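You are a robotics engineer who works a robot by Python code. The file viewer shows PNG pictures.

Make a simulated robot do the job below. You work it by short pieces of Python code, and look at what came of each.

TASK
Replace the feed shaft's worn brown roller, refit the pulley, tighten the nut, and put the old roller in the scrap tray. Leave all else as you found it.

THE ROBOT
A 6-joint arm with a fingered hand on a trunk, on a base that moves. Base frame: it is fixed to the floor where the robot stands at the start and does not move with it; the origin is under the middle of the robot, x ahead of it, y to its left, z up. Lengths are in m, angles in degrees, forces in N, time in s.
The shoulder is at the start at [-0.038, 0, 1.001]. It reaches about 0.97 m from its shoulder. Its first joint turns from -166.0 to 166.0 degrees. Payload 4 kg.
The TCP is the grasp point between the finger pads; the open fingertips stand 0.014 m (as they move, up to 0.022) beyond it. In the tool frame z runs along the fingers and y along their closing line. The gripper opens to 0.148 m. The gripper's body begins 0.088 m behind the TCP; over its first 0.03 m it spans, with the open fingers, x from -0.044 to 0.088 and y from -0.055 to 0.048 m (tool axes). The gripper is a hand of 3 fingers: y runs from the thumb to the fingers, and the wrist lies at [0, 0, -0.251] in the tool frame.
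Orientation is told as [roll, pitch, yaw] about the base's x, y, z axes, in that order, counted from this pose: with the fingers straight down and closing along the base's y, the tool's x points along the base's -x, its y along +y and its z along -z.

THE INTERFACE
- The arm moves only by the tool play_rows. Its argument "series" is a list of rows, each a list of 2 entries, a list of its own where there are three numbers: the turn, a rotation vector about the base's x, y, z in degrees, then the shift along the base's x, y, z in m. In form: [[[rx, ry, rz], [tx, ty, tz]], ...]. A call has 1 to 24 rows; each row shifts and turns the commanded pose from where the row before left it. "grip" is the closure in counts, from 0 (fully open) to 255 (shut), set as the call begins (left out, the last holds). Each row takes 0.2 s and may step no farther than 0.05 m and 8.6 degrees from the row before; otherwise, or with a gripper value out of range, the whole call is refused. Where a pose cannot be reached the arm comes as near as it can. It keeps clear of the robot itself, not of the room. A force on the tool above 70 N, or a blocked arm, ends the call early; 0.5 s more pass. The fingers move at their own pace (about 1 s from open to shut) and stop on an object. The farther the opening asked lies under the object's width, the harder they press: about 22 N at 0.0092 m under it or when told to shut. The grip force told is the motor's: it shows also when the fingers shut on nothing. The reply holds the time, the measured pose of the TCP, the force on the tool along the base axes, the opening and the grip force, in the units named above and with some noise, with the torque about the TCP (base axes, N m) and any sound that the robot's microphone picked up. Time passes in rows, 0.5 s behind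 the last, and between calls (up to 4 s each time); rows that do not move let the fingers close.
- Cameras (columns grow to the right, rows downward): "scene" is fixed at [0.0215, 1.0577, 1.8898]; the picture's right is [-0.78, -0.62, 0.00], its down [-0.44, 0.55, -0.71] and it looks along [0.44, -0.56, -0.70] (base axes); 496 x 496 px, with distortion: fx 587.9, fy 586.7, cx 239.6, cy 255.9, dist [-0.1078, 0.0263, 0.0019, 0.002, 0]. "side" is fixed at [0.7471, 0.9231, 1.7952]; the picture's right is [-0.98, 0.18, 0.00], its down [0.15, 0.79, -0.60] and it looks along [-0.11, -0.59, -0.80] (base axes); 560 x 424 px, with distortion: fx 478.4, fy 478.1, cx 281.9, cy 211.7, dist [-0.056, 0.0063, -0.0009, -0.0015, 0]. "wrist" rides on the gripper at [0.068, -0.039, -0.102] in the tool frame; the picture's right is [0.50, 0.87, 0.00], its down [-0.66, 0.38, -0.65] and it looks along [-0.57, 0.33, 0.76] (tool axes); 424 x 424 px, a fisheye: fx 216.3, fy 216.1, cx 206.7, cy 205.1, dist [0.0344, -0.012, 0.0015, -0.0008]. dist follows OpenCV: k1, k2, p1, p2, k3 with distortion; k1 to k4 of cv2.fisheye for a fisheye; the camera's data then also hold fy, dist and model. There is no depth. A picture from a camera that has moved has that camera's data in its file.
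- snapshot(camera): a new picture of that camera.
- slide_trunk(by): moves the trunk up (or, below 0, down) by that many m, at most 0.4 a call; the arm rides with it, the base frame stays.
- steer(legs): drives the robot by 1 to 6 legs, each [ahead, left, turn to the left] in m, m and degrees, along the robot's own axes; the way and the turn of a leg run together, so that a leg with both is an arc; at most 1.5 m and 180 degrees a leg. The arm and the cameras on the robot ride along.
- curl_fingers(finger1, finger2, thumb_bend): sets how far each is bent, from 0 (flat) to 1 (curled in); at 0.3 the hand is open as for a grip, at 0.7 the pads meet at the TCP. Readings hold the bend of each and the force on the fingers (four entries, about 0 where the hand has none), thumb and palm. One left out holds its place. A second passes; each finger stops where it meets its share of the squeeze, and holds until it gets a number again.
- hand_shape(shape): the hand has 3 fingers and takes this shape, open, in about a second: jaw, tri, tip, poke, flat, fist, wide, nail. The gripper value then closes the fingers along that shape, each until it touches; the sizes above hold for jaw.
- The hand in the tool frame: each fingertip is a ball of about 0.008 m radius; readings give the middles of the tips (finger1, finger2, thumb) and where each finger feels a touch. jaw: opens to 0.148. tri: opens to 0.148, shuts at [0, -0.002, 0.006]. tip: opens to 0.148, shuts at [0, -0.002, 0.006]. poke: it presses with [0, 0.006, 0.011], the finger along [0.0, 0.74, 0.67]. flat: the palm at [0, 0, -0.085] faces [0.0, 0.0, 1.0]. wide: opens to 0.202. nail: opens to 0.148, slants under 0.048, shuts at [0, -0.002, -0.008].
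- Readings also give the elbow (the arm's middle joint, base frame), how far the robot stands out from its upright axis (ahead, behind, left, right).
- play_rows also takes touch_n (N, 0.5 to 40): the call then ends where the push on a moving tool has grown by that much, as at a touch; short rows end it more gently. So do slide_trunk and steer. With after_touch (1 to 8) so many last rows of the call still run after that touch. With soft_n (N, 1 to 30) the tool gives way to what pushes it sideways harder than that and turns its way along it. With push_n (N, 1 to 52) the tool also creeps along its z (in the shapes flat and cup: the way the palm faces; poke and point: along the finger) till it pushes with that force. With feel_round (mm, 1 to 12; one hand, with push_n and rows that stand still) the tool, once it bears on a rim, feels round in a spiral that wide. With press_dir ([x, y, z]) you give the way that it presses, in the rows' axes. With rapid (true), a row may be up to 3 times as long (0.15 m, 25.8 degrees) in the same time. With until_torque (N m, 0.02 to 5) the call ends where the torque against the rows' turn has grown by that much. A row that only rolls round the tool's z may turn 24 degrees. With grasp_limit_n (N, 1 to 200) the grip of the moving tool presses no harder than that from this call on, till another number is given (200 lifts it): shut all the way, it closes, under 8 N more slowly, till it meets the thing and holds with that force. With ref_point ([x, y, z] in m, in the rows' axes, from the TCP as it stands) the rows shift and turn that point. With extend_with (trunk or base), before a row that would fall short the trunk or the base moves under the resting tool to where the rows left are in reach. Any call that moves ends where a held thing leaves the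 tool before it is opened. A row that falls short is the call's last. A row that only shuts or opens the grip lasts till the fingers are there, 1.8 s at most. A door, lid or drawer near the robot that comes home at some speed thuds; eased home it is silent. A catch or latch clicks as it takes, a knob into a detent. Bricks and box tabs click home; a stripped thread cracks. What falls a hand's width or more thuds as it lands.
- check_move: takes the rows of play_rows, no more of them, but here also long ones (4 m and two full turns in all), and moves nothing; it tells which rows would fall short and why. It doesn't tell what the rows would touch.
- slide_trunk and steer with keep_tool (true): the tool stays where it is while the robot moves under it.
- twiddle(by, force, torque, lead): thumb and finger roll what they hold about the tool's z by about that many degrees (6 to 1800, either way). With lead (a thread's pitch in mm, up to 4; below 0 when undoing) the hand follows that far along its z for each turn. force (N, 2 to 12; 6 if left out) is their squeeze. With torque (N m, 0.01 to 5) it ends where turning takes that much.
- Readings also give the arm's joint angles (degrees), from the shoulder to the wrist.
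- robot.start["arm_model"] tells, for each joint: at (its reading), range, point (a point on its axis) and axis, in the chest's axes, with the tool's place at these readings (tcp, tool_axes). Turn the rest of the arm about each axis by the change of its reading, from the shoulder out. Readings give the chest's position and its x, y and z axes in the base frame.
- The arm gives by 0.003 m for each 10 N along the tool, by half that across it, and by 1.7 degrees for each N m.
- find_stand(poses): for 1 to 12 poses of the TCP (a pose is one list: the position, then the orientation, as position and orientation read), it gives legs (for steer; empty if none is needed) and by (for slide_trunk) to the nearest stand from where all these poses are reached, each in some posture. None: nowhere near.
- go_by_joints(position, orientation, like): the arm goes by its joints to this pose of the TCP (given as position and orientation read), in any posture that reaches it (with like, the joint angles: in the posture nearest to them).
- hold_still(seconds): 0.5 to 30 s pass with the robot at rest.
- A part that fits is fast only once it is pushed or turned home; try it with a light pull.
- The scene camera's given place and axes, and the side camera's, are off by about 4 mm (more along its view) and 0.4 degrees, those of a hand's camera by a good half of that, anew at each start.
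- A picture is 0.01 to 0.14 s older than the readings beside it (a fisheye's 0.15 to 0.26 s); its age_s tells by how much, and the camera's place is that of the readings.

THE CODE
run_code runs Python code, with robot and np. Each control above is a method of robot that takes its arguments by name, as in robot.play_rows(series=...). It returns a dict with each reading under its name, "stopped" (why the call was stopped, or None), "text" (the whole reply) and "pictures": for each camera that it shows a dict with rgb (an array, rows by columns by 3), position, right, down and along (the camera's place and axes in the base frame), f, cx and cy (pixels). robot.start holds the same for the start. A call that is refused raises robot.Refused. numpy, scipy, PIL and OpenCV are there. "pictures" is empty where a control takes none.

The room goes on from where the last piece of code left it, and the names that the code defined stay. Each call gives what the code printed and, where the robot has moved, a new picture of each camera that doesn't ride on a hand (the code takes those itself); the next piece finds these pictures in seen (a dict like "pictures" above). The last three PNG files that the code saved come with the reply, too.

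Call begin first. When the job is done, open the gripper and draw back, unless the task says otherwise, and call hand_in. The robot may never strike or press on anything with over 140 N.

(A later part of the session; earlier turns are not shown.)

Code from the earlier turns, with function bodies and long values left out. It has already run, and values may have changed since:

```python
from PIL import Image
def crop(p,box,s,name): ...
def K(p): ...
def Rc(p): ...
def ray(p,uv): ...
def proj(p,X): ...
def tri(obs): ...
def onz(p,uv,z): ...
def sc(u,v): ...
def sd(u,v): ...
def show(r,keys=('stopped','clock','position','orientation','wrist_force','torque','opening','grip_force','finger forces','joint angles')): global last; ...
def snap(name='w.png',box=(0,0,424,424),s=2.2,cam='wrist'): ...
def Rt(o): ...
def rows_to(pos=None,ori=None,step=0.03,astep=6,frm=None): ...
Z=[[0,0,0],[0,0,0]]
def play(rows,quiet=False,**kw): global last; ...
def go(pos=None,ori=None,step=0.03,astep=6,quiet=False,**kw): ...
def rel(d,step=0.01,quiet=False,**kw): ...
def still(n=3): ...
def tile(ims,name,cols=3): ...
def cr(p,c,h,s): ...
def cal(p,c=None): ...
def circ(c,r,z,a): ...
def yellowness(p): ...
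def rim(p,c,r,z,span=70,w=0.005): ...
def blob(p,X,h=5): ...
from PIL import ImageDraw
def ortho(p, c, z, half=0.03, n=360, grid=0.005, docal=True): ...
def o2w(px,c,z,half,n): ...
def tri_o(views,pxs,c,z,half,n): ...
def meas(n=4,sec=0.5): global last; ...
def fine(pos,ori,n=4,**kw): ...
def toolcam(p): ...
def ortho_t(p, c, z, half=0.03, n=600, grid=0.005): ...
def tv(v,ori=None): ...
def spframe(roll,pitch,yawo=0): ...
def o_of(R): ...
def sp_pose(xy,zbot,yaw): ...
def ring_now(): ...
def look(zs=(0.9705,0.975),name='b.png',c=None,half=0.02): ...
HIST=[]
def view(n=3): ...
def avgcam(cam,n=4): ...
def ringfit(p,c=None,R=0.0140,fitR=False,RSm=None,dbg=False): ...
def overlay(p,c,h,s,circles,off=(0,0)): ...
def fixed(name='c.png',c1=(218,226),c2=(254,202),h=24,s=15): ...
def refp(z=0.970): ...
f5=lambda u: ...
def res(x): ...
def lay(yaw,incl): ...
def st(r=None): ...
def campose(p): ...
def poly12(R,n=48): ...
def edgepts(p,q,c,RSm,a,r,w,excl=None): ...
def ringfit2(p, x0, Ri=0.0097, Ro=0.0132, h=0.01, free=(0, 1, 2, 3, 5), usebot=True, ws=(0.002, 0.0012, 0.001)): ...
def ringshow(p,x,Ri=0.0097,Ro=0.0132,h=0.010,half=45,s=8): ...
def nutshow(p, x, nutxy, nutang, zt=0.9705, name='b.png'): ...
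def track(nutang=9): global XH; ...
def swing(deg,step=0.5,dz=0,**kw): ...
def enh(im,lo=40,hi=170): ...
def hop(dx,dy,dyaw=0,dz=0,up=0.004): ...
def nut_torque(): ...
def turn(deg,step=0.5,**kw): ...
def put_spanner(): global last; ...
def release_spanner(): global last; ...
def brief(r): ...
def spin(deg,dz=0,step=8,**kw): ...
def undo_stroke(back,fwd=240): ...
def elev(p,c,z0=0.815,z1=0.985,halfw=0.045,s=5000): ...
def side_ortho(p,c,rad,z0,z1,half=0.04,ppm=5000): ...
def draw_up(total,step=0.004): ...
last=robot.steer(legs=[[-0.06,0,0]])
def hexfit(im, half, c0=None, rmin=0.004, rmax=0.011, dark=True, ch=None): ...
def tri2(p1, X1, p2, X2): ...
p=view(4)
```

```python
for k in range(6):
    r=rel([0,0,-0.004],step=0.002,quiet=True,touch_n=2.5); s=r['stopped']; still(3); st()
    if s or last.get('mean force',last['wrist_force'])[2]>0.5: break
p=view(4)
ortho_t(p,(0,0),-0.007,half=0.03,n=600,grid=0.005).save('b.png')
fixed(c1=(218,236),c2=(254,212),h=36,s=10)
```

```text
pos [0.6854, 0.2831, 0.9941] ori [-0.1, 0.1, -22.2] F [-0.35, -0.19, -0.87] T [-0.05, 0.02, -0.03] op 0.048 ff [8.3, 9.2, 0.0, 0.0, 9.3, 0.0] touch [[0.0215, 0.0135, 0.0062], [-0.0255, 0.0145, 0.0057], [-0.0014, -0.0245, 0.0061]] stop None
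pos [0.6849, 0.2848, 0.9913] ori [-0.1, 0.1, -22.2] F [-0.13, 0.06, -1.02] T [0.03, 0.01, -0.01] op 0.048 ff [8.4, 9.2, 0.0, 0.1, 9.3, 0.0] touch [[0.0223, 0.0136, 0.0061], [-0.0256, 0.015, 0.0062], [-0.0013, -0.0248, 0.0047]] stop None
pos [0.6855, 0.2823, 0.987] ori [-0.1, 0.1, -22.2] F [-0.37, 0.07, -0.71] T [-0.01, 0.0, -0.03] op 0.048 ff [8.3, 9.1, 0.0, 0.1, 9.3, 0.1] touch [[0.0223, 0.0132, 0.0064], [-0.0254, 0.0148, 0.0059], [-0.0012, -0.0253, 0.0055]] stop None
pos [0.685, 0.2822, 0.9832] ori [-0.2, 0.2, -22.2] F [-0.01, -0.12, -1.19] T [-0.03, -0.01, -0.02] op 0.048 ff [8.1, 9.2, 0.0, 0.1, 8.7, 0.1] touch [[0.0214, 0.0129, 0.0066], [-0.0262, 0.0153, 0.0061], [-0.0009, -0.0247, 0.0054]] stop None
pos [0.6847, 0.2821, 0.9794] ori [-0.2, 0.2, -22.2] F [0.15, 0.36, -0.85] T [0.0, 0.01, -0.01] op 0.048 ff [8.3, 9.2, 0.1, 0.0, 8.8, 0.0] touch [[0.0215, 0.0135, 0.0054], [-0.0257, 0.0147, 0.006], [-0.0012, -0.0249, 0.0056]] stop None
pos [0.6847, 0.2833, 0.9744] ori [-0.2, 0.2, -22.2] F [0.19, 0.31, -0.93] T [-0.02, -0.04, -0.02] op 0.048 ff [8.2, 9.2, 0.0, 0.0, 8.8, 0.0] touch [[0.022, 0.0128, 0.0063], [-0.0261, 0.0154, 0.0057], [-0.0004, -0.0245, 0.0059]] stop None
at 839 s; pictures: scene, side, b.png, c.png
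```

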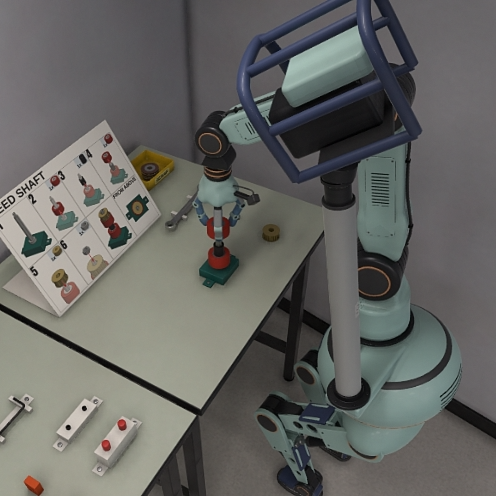

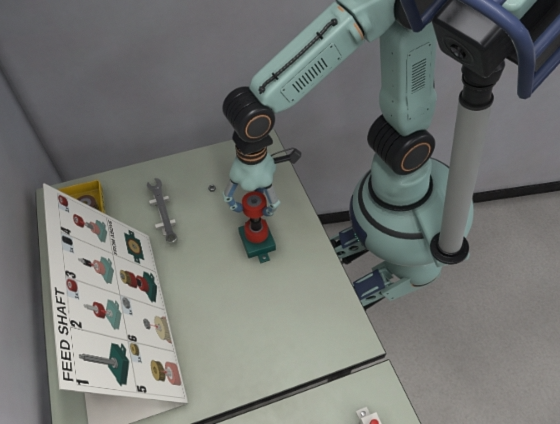

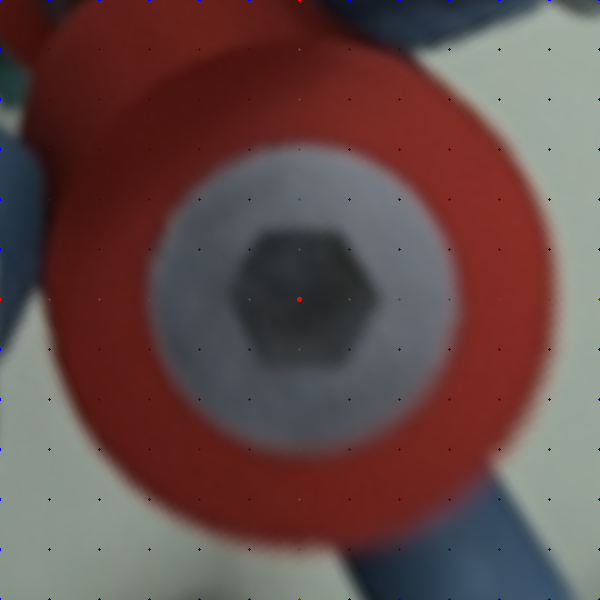

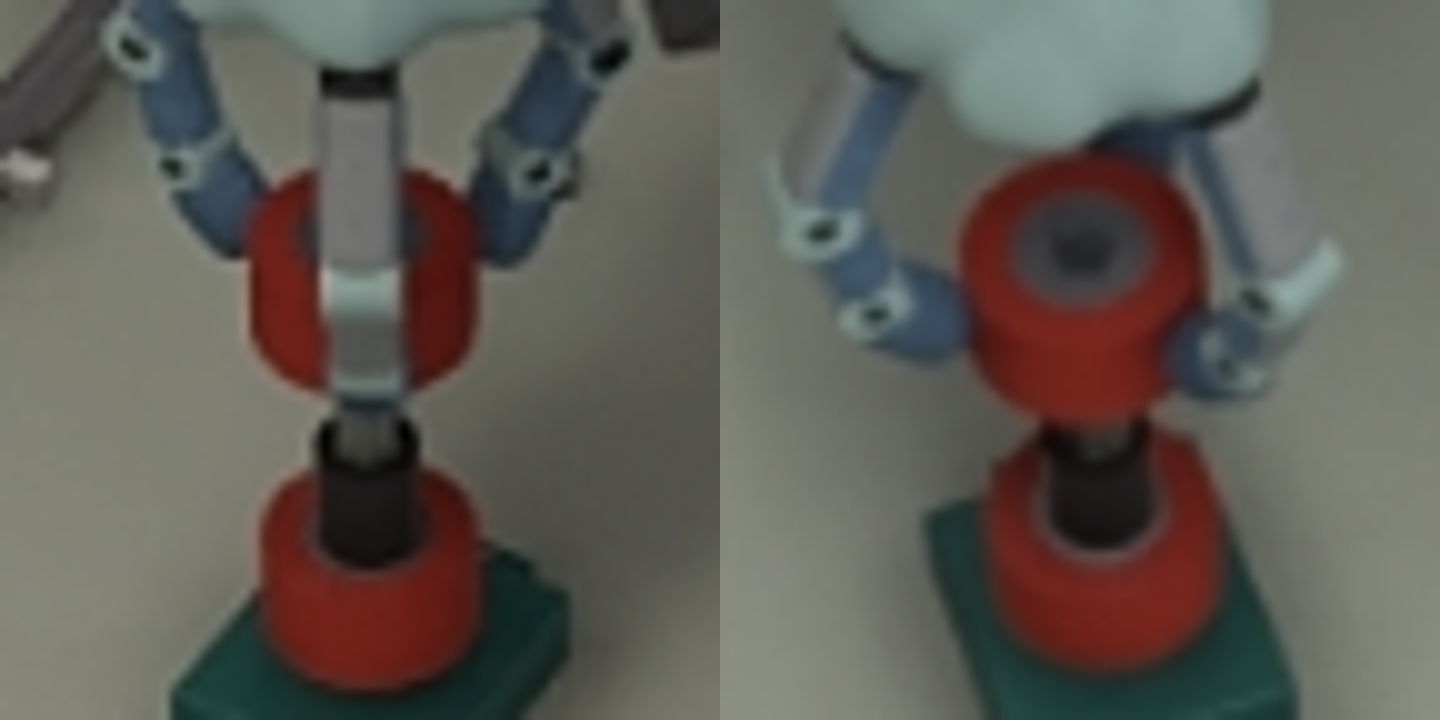

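```python
for k in range(7):
    r=rel([0,0,-0.008 if last['position'][2]>0.943 else -0.004],step=0.002,quiet=True,touch_n=3); s=r['stopped']; still(3); st()
    if s or last.get('mean force',last['wrist_force'])[2]>1.0: break
p=view(4); PD=p
ortho_t(p,(0,0),-0.007,half=0.03,n=600,grid=0.005).save('b.png')
fixed(c1=(218,236),c2=(254,212),h=36,s=10)
```

```text
pos [0.6859, 0.2829, 0.967] ori [-0.2, 0.2, -22.2] F [-0.38, 0.28, -0.84] T [-0.04, 0.0, 0.0] op 0.0478 ff [8.1, 9.1, 0.0, 0.0, 8.8, 0.1] touch [[0.0221, 0.0129, 0.0063], [-0.0254, 0.0151, 0.0066], [-0.0012, -0.0244, 0.0057]] stop None
pos [0.6852, 0.2833, 0.9598] ori [0.0, 0.1, -22.2] F [-0.13, -0.21, -0.81] T [0.0, -0.01, -0.02] op 0.0478 ff [8.2, 9.3, 0.0, 0.0, 8.8, 0.0] touch [[0.0219, 0.0125, 0.0059], [-0.026, 0.015, 0.0054], [-0.0009, -0.0248, 0.0069]] stop None
pos [0.6857, 0.2835, 0.9509] ori [0.0, 0.1, -22.2] F [-0.71, -0.33, -0.86] T [-0.02, 0.02, 0.0] op 0.0484 ff [8.4, 9.5, 0.1, 0.0, 9.3, 0.0] touch [[0.022, 0.0128, 0.0057], [-0.0263, 0.0144, 0.0062], [-0.0004, -0.0251, 0.006]] stop None
pos [0.6851, 0.2835, 0.9413] ori [0.0, 0.1, -22.2] F [-0.21, -0.14, -1.17] T [0.02, -0.04, -0.01] op 0.0482 ff [8.5, 9.4, 0.0, 0.0, 8.7, 0.0] touch [[0.0221, 0.0128, 0.0055], [-0.0265, 0.0151, 0.0054], [-0.0006, -0.0245, 0.0057]] stop None
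pos [0.686, 0.2831, 0.9402] ori [0.0, 0.1, -22.2] F [-0.07, -0.18, -1.38] T [0.02, -0.01, 0.02] op 0.0482 ff [8.9, 9.3, 0.1, 0.0, 8.3, 0.1] touch [[0.0218, 0.0132, 0.0062], [-0.0254, 0.0155, 0.0045], [-0.0005, -0.0252, 0.006]] stop None
{'stopped': "stopped in row 2: the force on the tool changed by as much as was asked; the commanded pose now lies on the row's line, as far along as the tool got", 'clock': 849.6, 'position': [0.6856, 0.2833, 0.9352], 'orientation': [0.0, 0.1, -22.2], 'wrist_force': [0.8, -0.2, -0.4], 'torque': [-0.02, 0.0, -0.01], 'opening': 0.0483, 'grip_force': 9.5, 'finger forces': [9.1, 9.3, 0.1, 0.1, 8.3, 0.0], 'joint angles': [-16.6, -5.1, 0.0, 122.2, -4.1, 52.3, -49.0]}
pos [0.6856, 0.2833, 0.9352] ori [0.0, 0.1, -22.2] F [0.03, 0.05, 0.64] T [-0.01, 0.0, 0.01] op 0.0483 ff [9.0, 9.2, 0.0, 0.0, 8.3, 0.1] touch [[0.0227, 0.0125, 0.0053], [-0.0259, 0.0154, 0.0049], [-0.0012, -0.0247, 0.006]] stop None
at 850 s; pictures: scene, side, b.png, c.png
```

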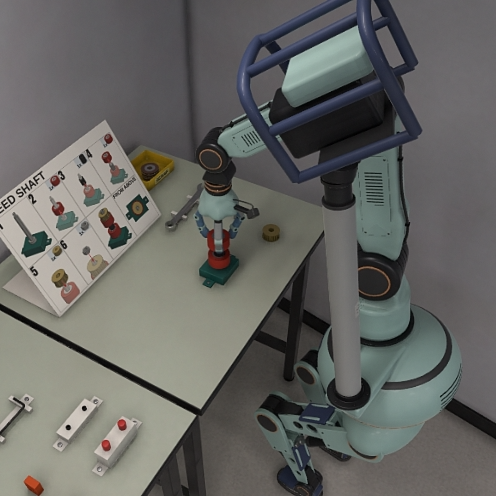

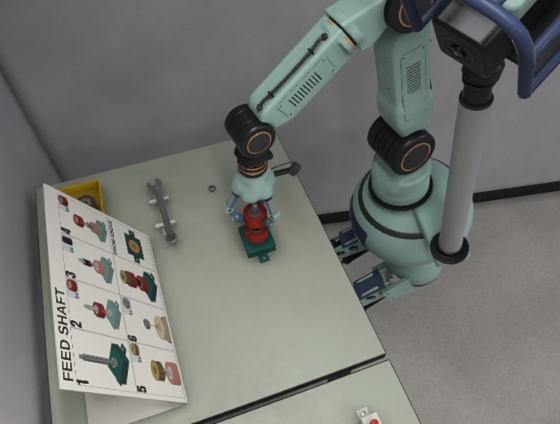

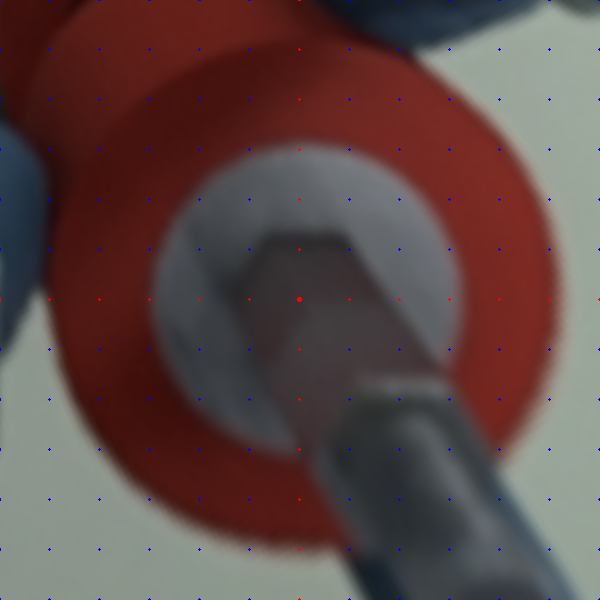

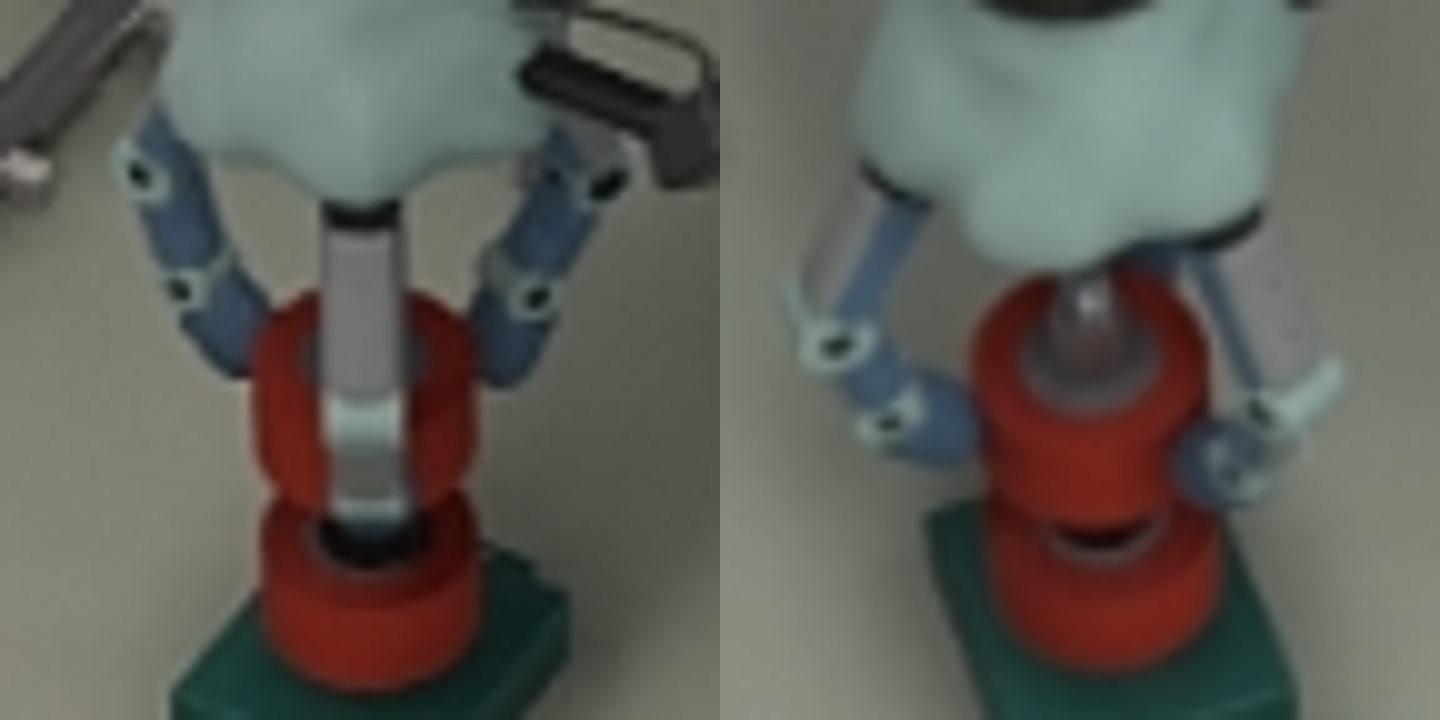

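```python
r=rel([0,0,-0.0015],step=0.001,quiet=True); still(3); st()
r=rel([0,0,0.001],step=0.001,quiet=True); still(2); st()
play([Z]*4,grip=130,quiet=True); st()
pp=view(3)
r=rel([0,0,0.075],step=0.008,quiet=True,touch_n=5); st()
r=go([0.735,0.11,1.01],[0,0,-22],step=0.03,quiet=True)
r=go([0.735,0.11,0.90],[0,0,-22],step=0.03,quiet=True); still(2); st()
p=view(4); PP1=p
tile([ortho_t(HIST[110],(0,0),-0.0065,half=0.04,n=600,grid=0.005),ortho_t(pp,(0,0),-0.007,half=0.04,n=600,grid=0.005)],'a.png',2)
ortho(p,(0.662,0.097),0.8415,half=0.035,n=700,grid=0.005).save('b.png')
print(hexfit(ortho(p,(0.662,0.097),0.8415,half=0.02,n=400,grid=0),0.02))
```

```text
pos [0.6853, 0.2826, 0.9344] ori [-0.1, 0.2, -22.3] F [-1.08, 1.1, 2.76] T [0.02, 0.04, 0.01] op 0.0483 ff [9.7, 9.3, 0.1, 0.0, 8.1, 0.1] touch [[0.0223, 0.0131, 0.0063], [-0.0252, 0.0158, 0.0047], [-0.0007, -0.0234, 0.0054]] stop None
pos [0.6854, 0.283, 0.9346] ori [-0.2, 0.2, -22.3] F [-1.81, -0.78, 0.4] T [-0.06, 0.06, 0.01] op 0.0486 ff [9.4, 8.9, 0.0, 0.0, 9.0, 0.0] touch [[0.0228, 0.0132, 0.0062], [-0.0248, 0.0153, 0.0044], [-0.0022, -0.0248, 0.0063]] stop None
pos [0.6862, 0.2817, 0.9358] ori [-0.1, 0.1, -22.3] F [-0.71, -0.17, 0.0] T [-0.04, -0.01, 0.01] op 0.0723 ff [0.0, 0.1, 0.0, 0.0, 0.0, 0.0] touch None stop None
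pos [0.6859, 0.2822, 1.0107] ori [-0.1, 0.1, -22.2] F [-0.9, 0.6, 0.1] T [0.02, 0.01, 0.02] op 0.0723 ff [0.1, 0.1, 0.0, 0.0, 0.0, 0.1] touch None stop None
pos [0.7331, 0.1091, 0.8989] ori [0.0, 0.0, -22.2] F [0.06, -0.16, -0.09] T [-0.01, 0.0, -0.02] op 0.0723 ff [0.0, 0.0, 0.1, 0.0, 0.0, 0.0] touch None stop None
(array([ 0.0005, -0.0014]), np.float64(9.317948757051745), np.float64(0.006847332697054101), np.float64(0.00014038149716680233))
at 861 s; pictures: scene, side, a.png, b.png
```

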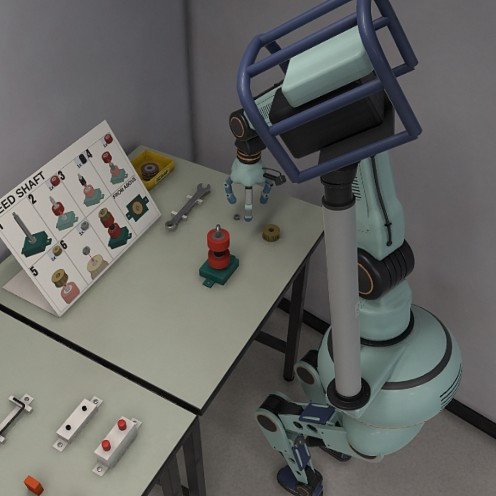

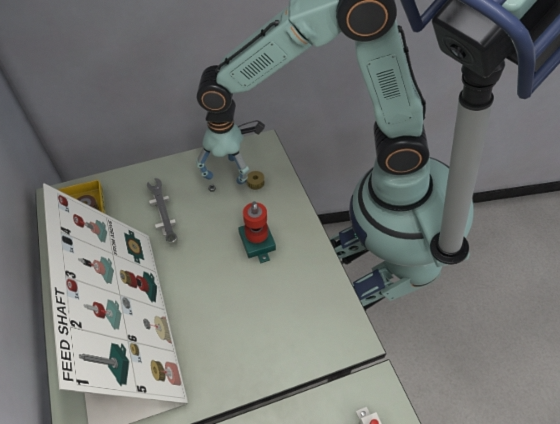

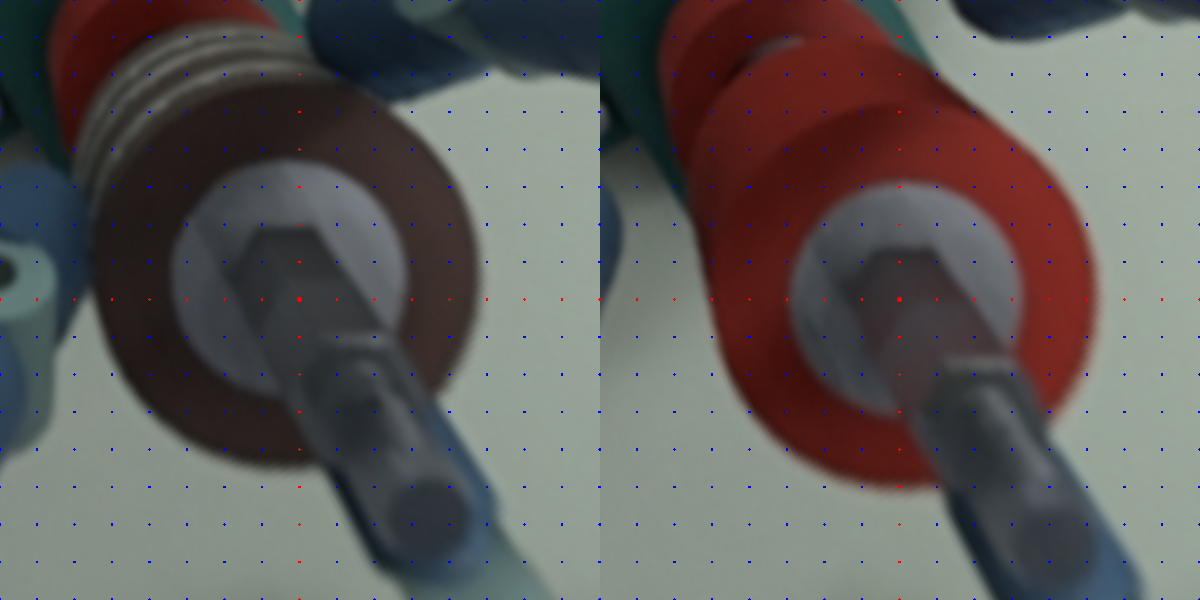

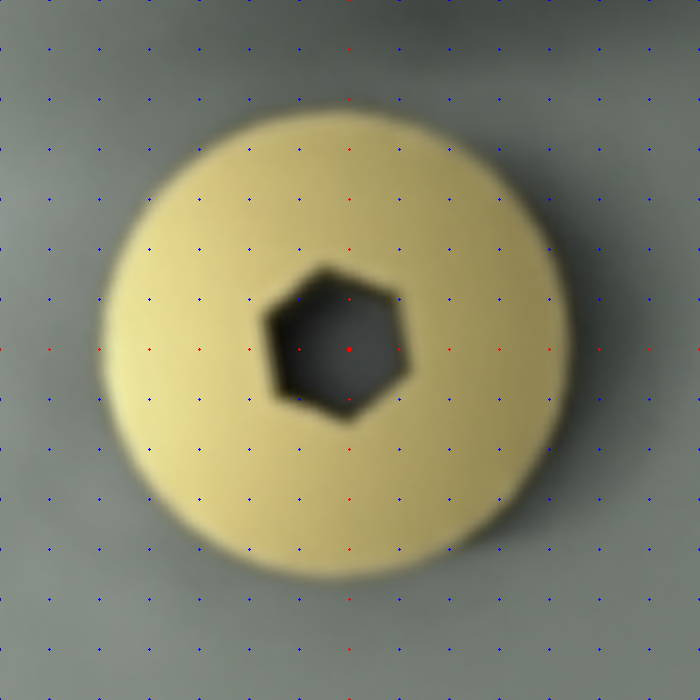

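```python
r=go([0.6625,0.098,0.88],[0,0,-21],step=0.02,quiet=True)
r=go([0.6625,0.098,0.8395],[0,0,-21],step=0.005,quiet=True,touch_n=4); still(2); st()
p=view(3)
ortho_t(p,(0,0),-0.002,half=0.04,n=800,grid=0.005).save('b.png')
print(hexfit(ortho_t(p,(0,0),-0.002,half=0.02,n=400,grid=0),0.02))
for i in (104,105,106,107):
    q=HIST[i]; print(i,q['tcp'],q['ori'],hexfit(ortho_t(q,(0,0),-0.002,half=0.02,n=400,grid=0),0.02))
```

```text
pos [0.662, 0.098, 0.8406] ori [-0.1, -0.1, -21.1] F [0.2, 0.36, -0.12] T [-0.02, -0.01, 0.03] op 0.0723 ff [0.0, 0.0, 0.1, 0.0, 0.1, 0.0] touch None stop None
(array([-0.0003,  0.0013]), np.float64(-29.577304052528987), np.float64(0.0068903514077198625), np.float64(0.00019484153627326943))
104 [0.6884 0.2831 0.9606] [ -0.1   0.  -22.2] (array([0.001 , 0.0008]), np.float64(29.756704236388615), np.float64(0.0070195042769551725), np.float64(0.0014636849548362424))
105 [0.6887 0.2834 0.9603] [ -0.1  -0.1 -22.2] (array([0.001 , 0.0002]), np.float64(-28.165070636975955), np.float64(0.006928764942420666), np.float64(0.0015130909067658177))
106 [0.6891 0.284  0.9991] [ -0.1   0.  -22.2] (array([ 0.0012, -0.0008]), np.float64(-29.41176786177951), np.float64(0.0069790073221348255), np.float64(0.00031046894861599673))
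107 [0.6639 0.0999 0.8398] [ -0.4   0.  -22.1] (array([ 0.0013, -0.0012]), np.float64(-27.970345087712815), np.float64(0.00705287890886487), np.float64(0.0001810998467687681))
at 865 s; pictures: scene, side, b.png
```

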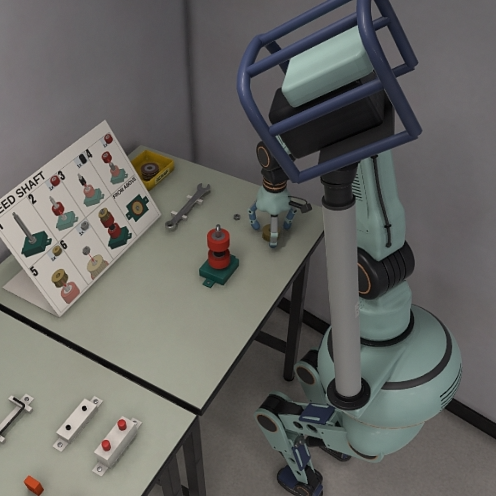

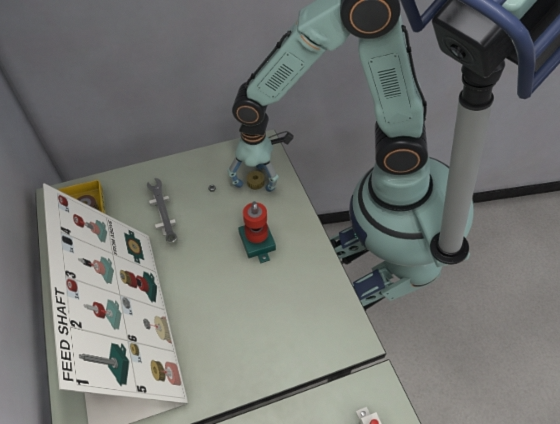

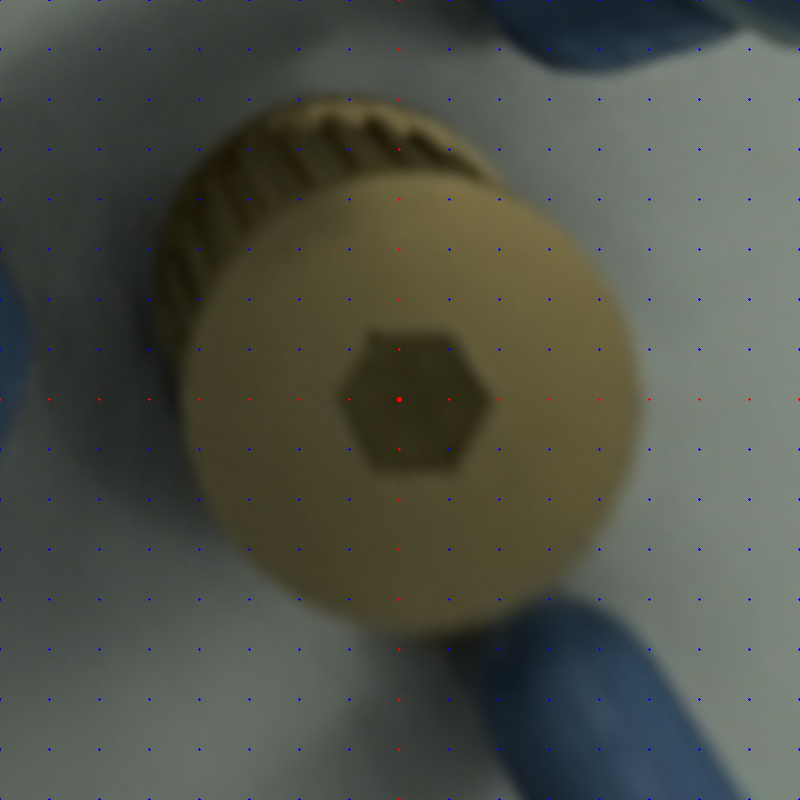

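```python
r=rel(tv([-0.001,0.0018,0])+np.array([0,0,-0.0007]),step=0.003,quiet=True); still(2); st()
play([Z]*8,grip=255,grasp_limit_n=10,quiet=True); st(); print(last['fingertips'])
r=rel([0,0,0.03],step=0.006,quiet=True); still(3); st()
p=view(4); PB=p
h=hexfit(ortho_t(p,(0,0),-0.002,half=0.02,n=400,grid=0),0.02); print(h)
ortho_t(p,(0,0),-0.002,half=0.04,n=600,grid=0.005).save('a.png')
if min(last['finger forces'][i] for i in (0,1,4))>4:
    r=go([0.663,0.10,1.02],[0,0,-21],step=0.025,quiet=True)
    r=go([0.687,0.2832,1.02],[0,0,-22.2],step=0.025,quiet=True)
    r=go([0.687,0.2832,0.999],[0,0,-22.2],step=0.005,quiet=True,touch_n=3); still(3); st()
    p=view(4); PC=p
    print(hexfit(ortho_t(p,(0,0),-0.002,half=0.02,n=400,grid=0),0.02))
    tile([ortho_t(HIST[106],(0,0),0.057,half=0.06,n=600,grid=0.01),ortho_t(p,(0,0),0.057,half=0.06,n=600,grid=0.01)],'b.png',2)
    fixed(c1=(218,236),c2=(254,212),h=36,s=10)
```

```text
pos [0.6632, 0.0999, 0.8396] ori [-0.2, 0.0, -21.0] F [0.12, -0.42, 0.27] T [-0.01, 0.01, -0.04] op 0.0723 ff [0.0, 0.0, 0.0, 0.0, 0.0, 0.0] touch None stop None
pos [0.6632, 0.0999, 0.8393] ori [-0.2, 0.0, -21.0] F [0.22, -0.08, -0.06] T [-0.01, 0.0, 0.01] op 0.0399 ff [8.5, 8.9, 0.0, 0.0, 9.3, 0.1] touch [[0.02, 0.0133, 0.0057], [-0.0199, 0.0125, 0.0061], [-0.0009, -0.0215, 0.0064]] stop None
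[[0.0252, 0.015, 0.0062], [-0.025, 0.0146, 0.0063], [-0.0005, -0.0261, 0.0054]]
pos [0.6633, 0.0996, 0.869] ori [-0.2, 0.0, -21.0] F [-0.08, 0.14, -0.8] T [0.02, 0.0, 0.03] op 0.0399 ff [8.7, 9.4, 0.1, 0.0, 8.8, 0.1] touch [[0.0204, 0.0129, 0.0056], [-0.0196, 0.0124, 0.0058], [-0.0004, -0.0206, 0.0051]] stop None
(array([-0.0002,  0.0025]), np.float64(-29.082100478249842), np.float64(0.006987739934263202), np.float64(0.0001586502447968563))
pos [0.6877, 0.2831, 1.0005] ori [-0.4, 0.0, -22.1] F [0.12, 0.26, -0.94] T [-0.02, 0.0, -0.01] op 0.0399 ff [8.8, 9.6, 0.1, 0.1, 8.6, 0.0] touch [[0.0198, 0.013, 0.0057], [-0.0202, 0.0122, 0.0062], [-0.001, -0.0204, 0.0059]] stop None
(array([-0.0003,  0.0026]), np.float64(-28.593801328319817), np.float64(0.006978183487029617), np.float64(0.00015621905560262152))
at 877 s; pictures: scene, side, a.png, b.png, c.png
```

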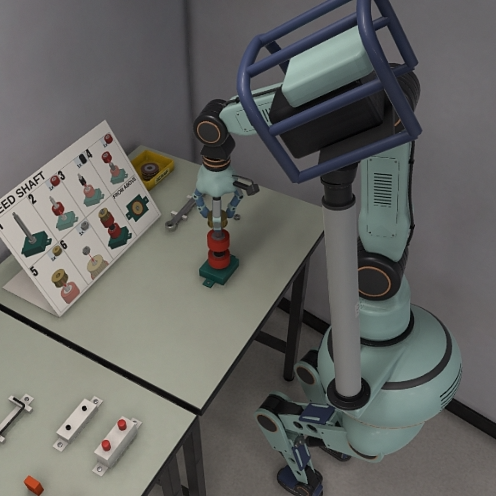

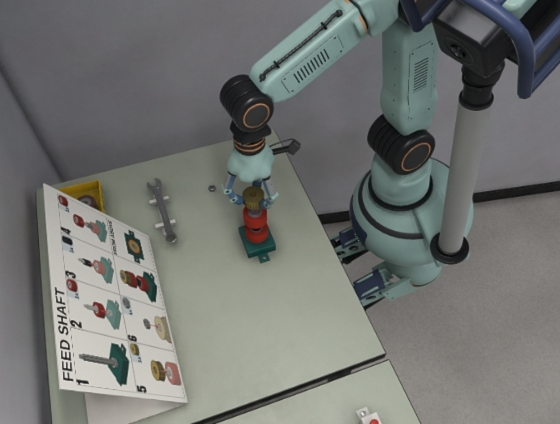

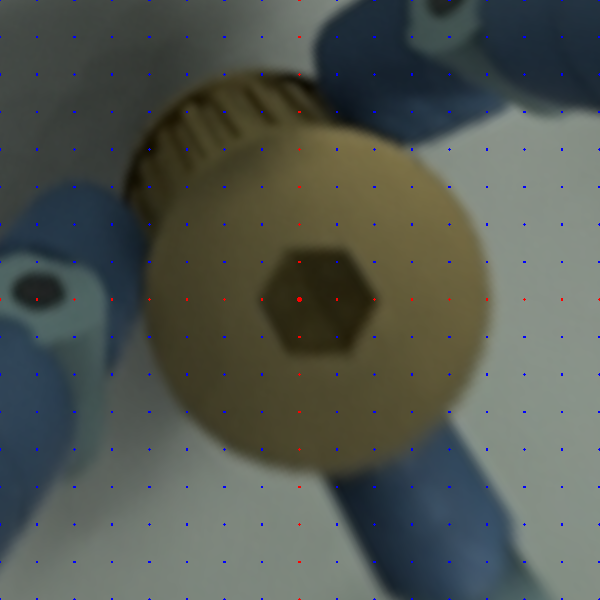

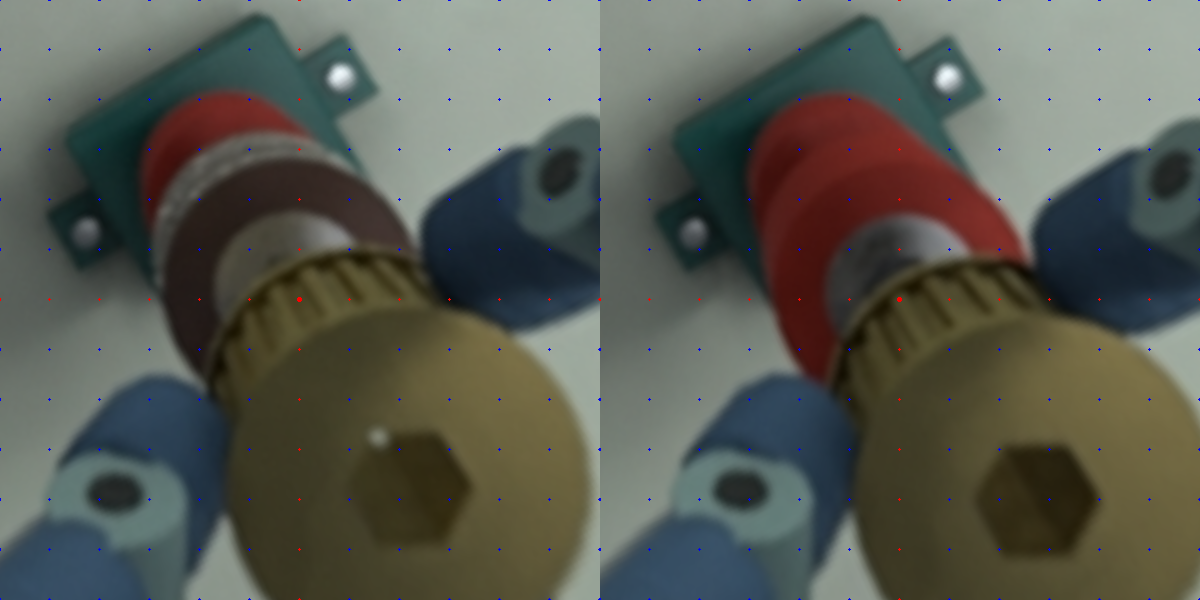

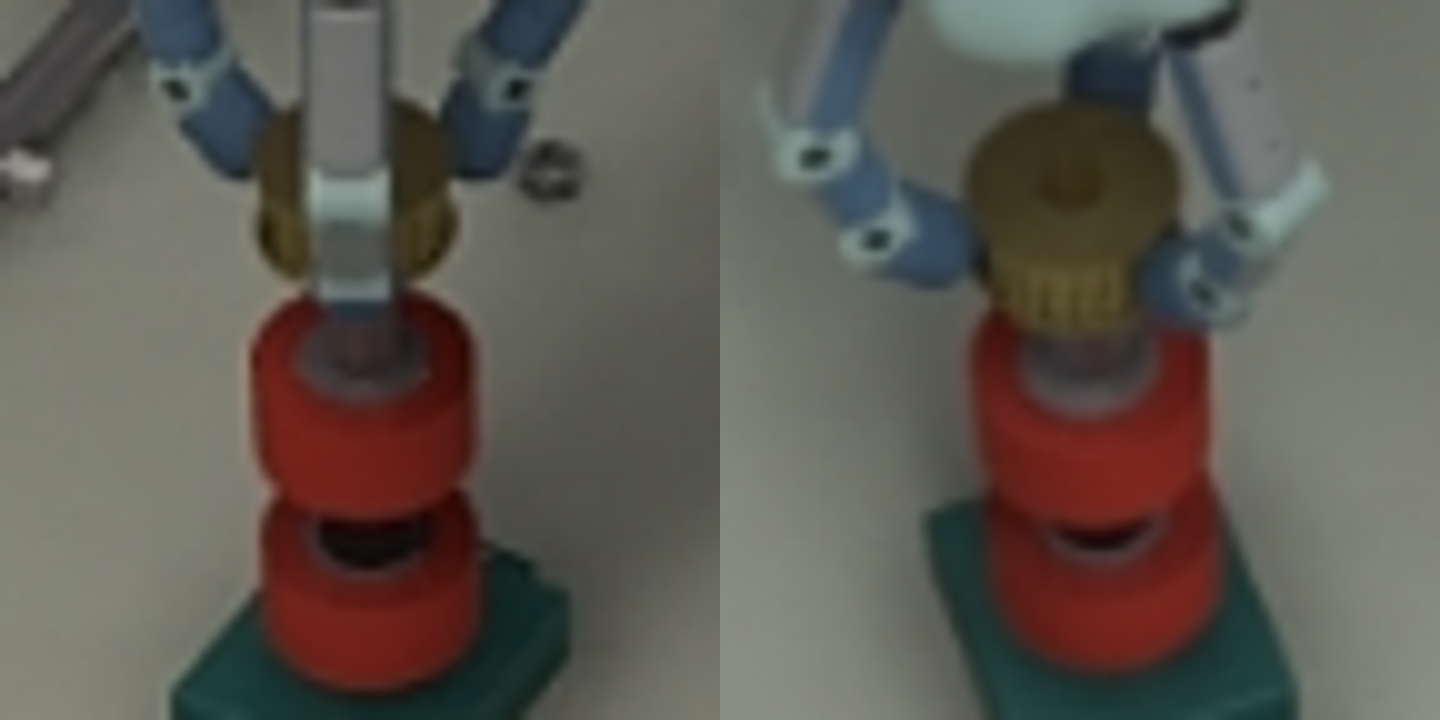

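```python
def circ_t(p,circs,c=(0,0),z=0.0,half=0.04,n=700):
    im=ortho_t(p,c,z,half,n,0); im=Image.fromarray(np.clip(np.asarray(im).astype(float)*1.8,0,255).astype(np.uint8)); d=ImageDraw.Draw(im); o=np.array(cal(toolcam(p))['position'])
    for (cx,cy,cz,R_,col) in circs:
        for t in np.radians(np.arange(0,360,6)):
            X=np.array([cx+R_*np.cos(t),cy+R_*np.sin(t),cz]); Y=o+(X-o)*(z-o[2])/(X[2]-o[2])
            u=n/2-.5+(Y[1]-c[1])/half*n/2; v=n/2-.5-(Y[0]-c[0])/half*n/2
            d.ellipse([u-1,v-1,u+1,v+1],fill=col)
    return im
R_=0.0231
tile([circ_t(HIST[106],[(0.0012,-0.0008,-0.002,R_,(0,255,0)),(0.0012,-0.0008,0.0185,R_,(0,255,255))]),circ_t(PC,[(-0.0003,0.0026,-0.002,R_,(0,255,0)),(-0.0003,0.0026,0.0185,R_,(0,255,255))])],'a.png',2)
```

```text
at 877 s; pictures: a.png
```

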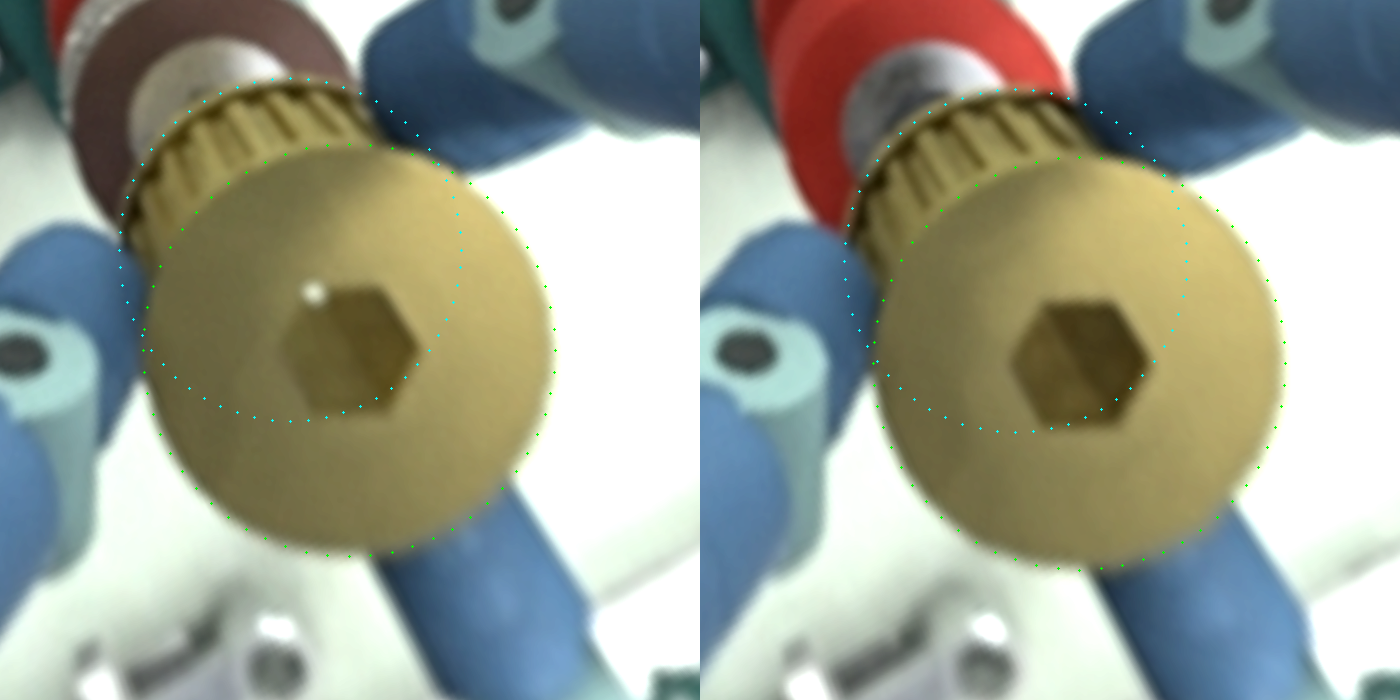

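```python
r=rel(tv([0.0008,-0.0015,0])+np.array([0,0,-0.004]),step=0.003,quiet=True,touch_n=3); still(2); st()
for k in range(10):
    r=rel([0,0,-0.004],step=0.002,quiet=True,touch_n=2.5); s=r['stopped']; still(3); st()
    if s or last.get('mean force',last['wrist_force'])[2]>0.5: break
p=view(4)
ortho_t(p,(0,0),-0.002,half=0.03,n=600,grid=0.005).save('b.png')
fixed(c1=(218,236),c2=(254,212),h=36,s=10)
```

```text
pos [0.6869, 0.2807, 0.9957] ori [-0.4, 0.0, -22.1] F [0.37, 0.14, -0.4] T [-0.01, 0.01, -0.04] op 0.0399 ff [8.7, 9.7, 0.1, 0.0, 8.6, 0.0] touch [[0.0196, 0.0131, 0.0066], [-0.0197, 0.0126, 0.0057], [-0.0008, -0.0201, 0.0057]] stop None
pos [0.6868, 0.2816, 0.9931] ori [-0.4, 0.0, -22.1] F [-0.11, 0.27, -0.66] T [0.01, 0.03, 0.01] op 0.0399 ff [8.9, 10.7, 0.0, 0.1, 8.4, 0.0] touch [[0.0199, 0.0142, 0.0054], [-0.0209, 0.0126, 0.0058], [-0.0007, -0.019, 0.0049]] stop None
pos [0.6873, 0.2822, 0.9895] ori [-0.4, 0.0, -22.1] F [0.01, -0.04, -0.99] T [-0.01, -0.04, 0.03] op 0.0399 ff [9.0, 10.7, 0.0, 0.0, 8.4, 0.1] touch [[0.0202, 0.0144, 0.0061], [-0.0195, 0.0116, 0.0058], [0.0, -0.0194, 0.006]] stop None
pos [0.6873, 0.2818, 0.9853] ori [-0.4, 0.0, -22.1] F [0.07, -0.22, -1.02] T [0.02, 0.0, -0.01] op 0.04 ff [9.3, 10.6, 0.0, 0.0, 8.1, 0.0] touch [[0.0196, 0.0127, 0.006], [-0.0194, 0.0132, 0.0059], [0.0004, -0.0212, 0.0058]] stop None
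pos [0.6872, 0.2811, 0.9807] ori [-0.4, 0.0, -22.1] F [0.18, -0.19, -0.24] T [-0.01, 0.0, 0.0] op 0.0406 ff [9.0, 10.6, 0.0, 0.0, 8.4, 0.1] touch [[0.0199, 0.0135, 0.0052], [-0.0208, 0.0128, 0.0058], [-0.0002, -0.0216, 0.0057]] stop None
pos [0.6871, 0.2817, 0.977] ori [-0.4, 0.0, -22.1] F [-0.11, -0.18, -1.02] T [0.01, 0.0, -0.01] op 0.0402 ff [9.4, 10.1, 0.0, 0.0, 7.9, 0.0] touch [[0.0205, 0.013, 0.0047], [-0.0196, 0.0135, 0.0058], [-0.0015, -0.0215, 0.0057]] stop None
pos [0.687, 0.2812, 0.9718] ori [-0.4, 0.0, -22.1] F [0.31, 0.18, -0.79] T [0.03, 0.03, 0.03] op 0.0402 ff [9.2, 10.1, 0.0, 0.0, 7.8, 0.1] touch [[0.0198, 0.0125, 0.0053], [-0.0189, 0.0125, 0.0056], [-0.0009, -0.0217, 0.0064]] stop None
pos [0.6878, 0.2808, 0.9693] ori [-0.4, 0.0, -22.1] F [0.02, -0.34, -0.98] T [0.03, -0.02, -0.01] op 0.0402 ff [8.7, 10.0, 0.0, 0.1, 8.4, 0.0] touch [[0.0204, 0.0132, 0.0055], [-0.0209, 0.0134, 0.0062], [-0.0004, -0.0204, 0.0056]] stop None
pos [0.687, 0.282, 0.9645] ori [-0.4, 0.0, -22.1] F [0.09, 0.0, -0.57] T [-0.03, -0.03, 0.04] op 0.0402 ff [8.7, 10.1, 0.1, 0.1, 8.2, 0.1] touch [[0.02, 0.0129, 0.0056], [-0.0207, 0.0127, 0.0066], [-0.0016, -0.0206, 0.0063]] stop None
pos [0.6858, 0.2822, 0.9595] ori [-0.4, 0.0, -22.1] F [-0.01, -0.07, -0.89] T [-0.02, -0.02, -0.03] op 0.0402 ff [9.1, 9.9, 0.1, 0.1, 7.8, 0.0] touch [[0.0204, 0.0134, 0.0051], [-0.02, 0.0134, 0.0059], [-0.0006, -0.0209, 0.0063]] stop None
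{'stopped': "stopped in row 2: the force on the tool changed by as much as was asked; the commanded pose now lies on the row's line, as far along as the tool got", 'clock': 892.9, 'position': [0.6867, 0.2822, 0.9605], 'orientation': [-0.4, 0.0, -22.1], 'wrist_force': [0.6, -0.3, -0.2], 'torque': [0.0, 0.04, -0.01], 'opening': 0.0402, 'grip_force': 9.5, 'finger forces': [9.2, 10.0, 0.1, 0.0, 7.8, 0.1], 'joint angles': [-16.7, -6.9, 0.0, 119.9, -4.1, 56.4, -49.3]}
pos [0.6867, 0.2821, 0.9605] ori [-0.4, 0.0, -22.1] F [0.09, 0.16, -0.05] T [0.03, 0.06, 0.0] op 0.0402 ff [9.3, 10.0, 0.0, 0.0, 7.7, 0.1] touch [[0.0203, 0.013, 0.005], [-0.0193, 0.0138, 0.0057], [-0.0005, -0.0214, 0.0063]] stop None
at 894 s; pictures: scene, side, b.png, c.png
```

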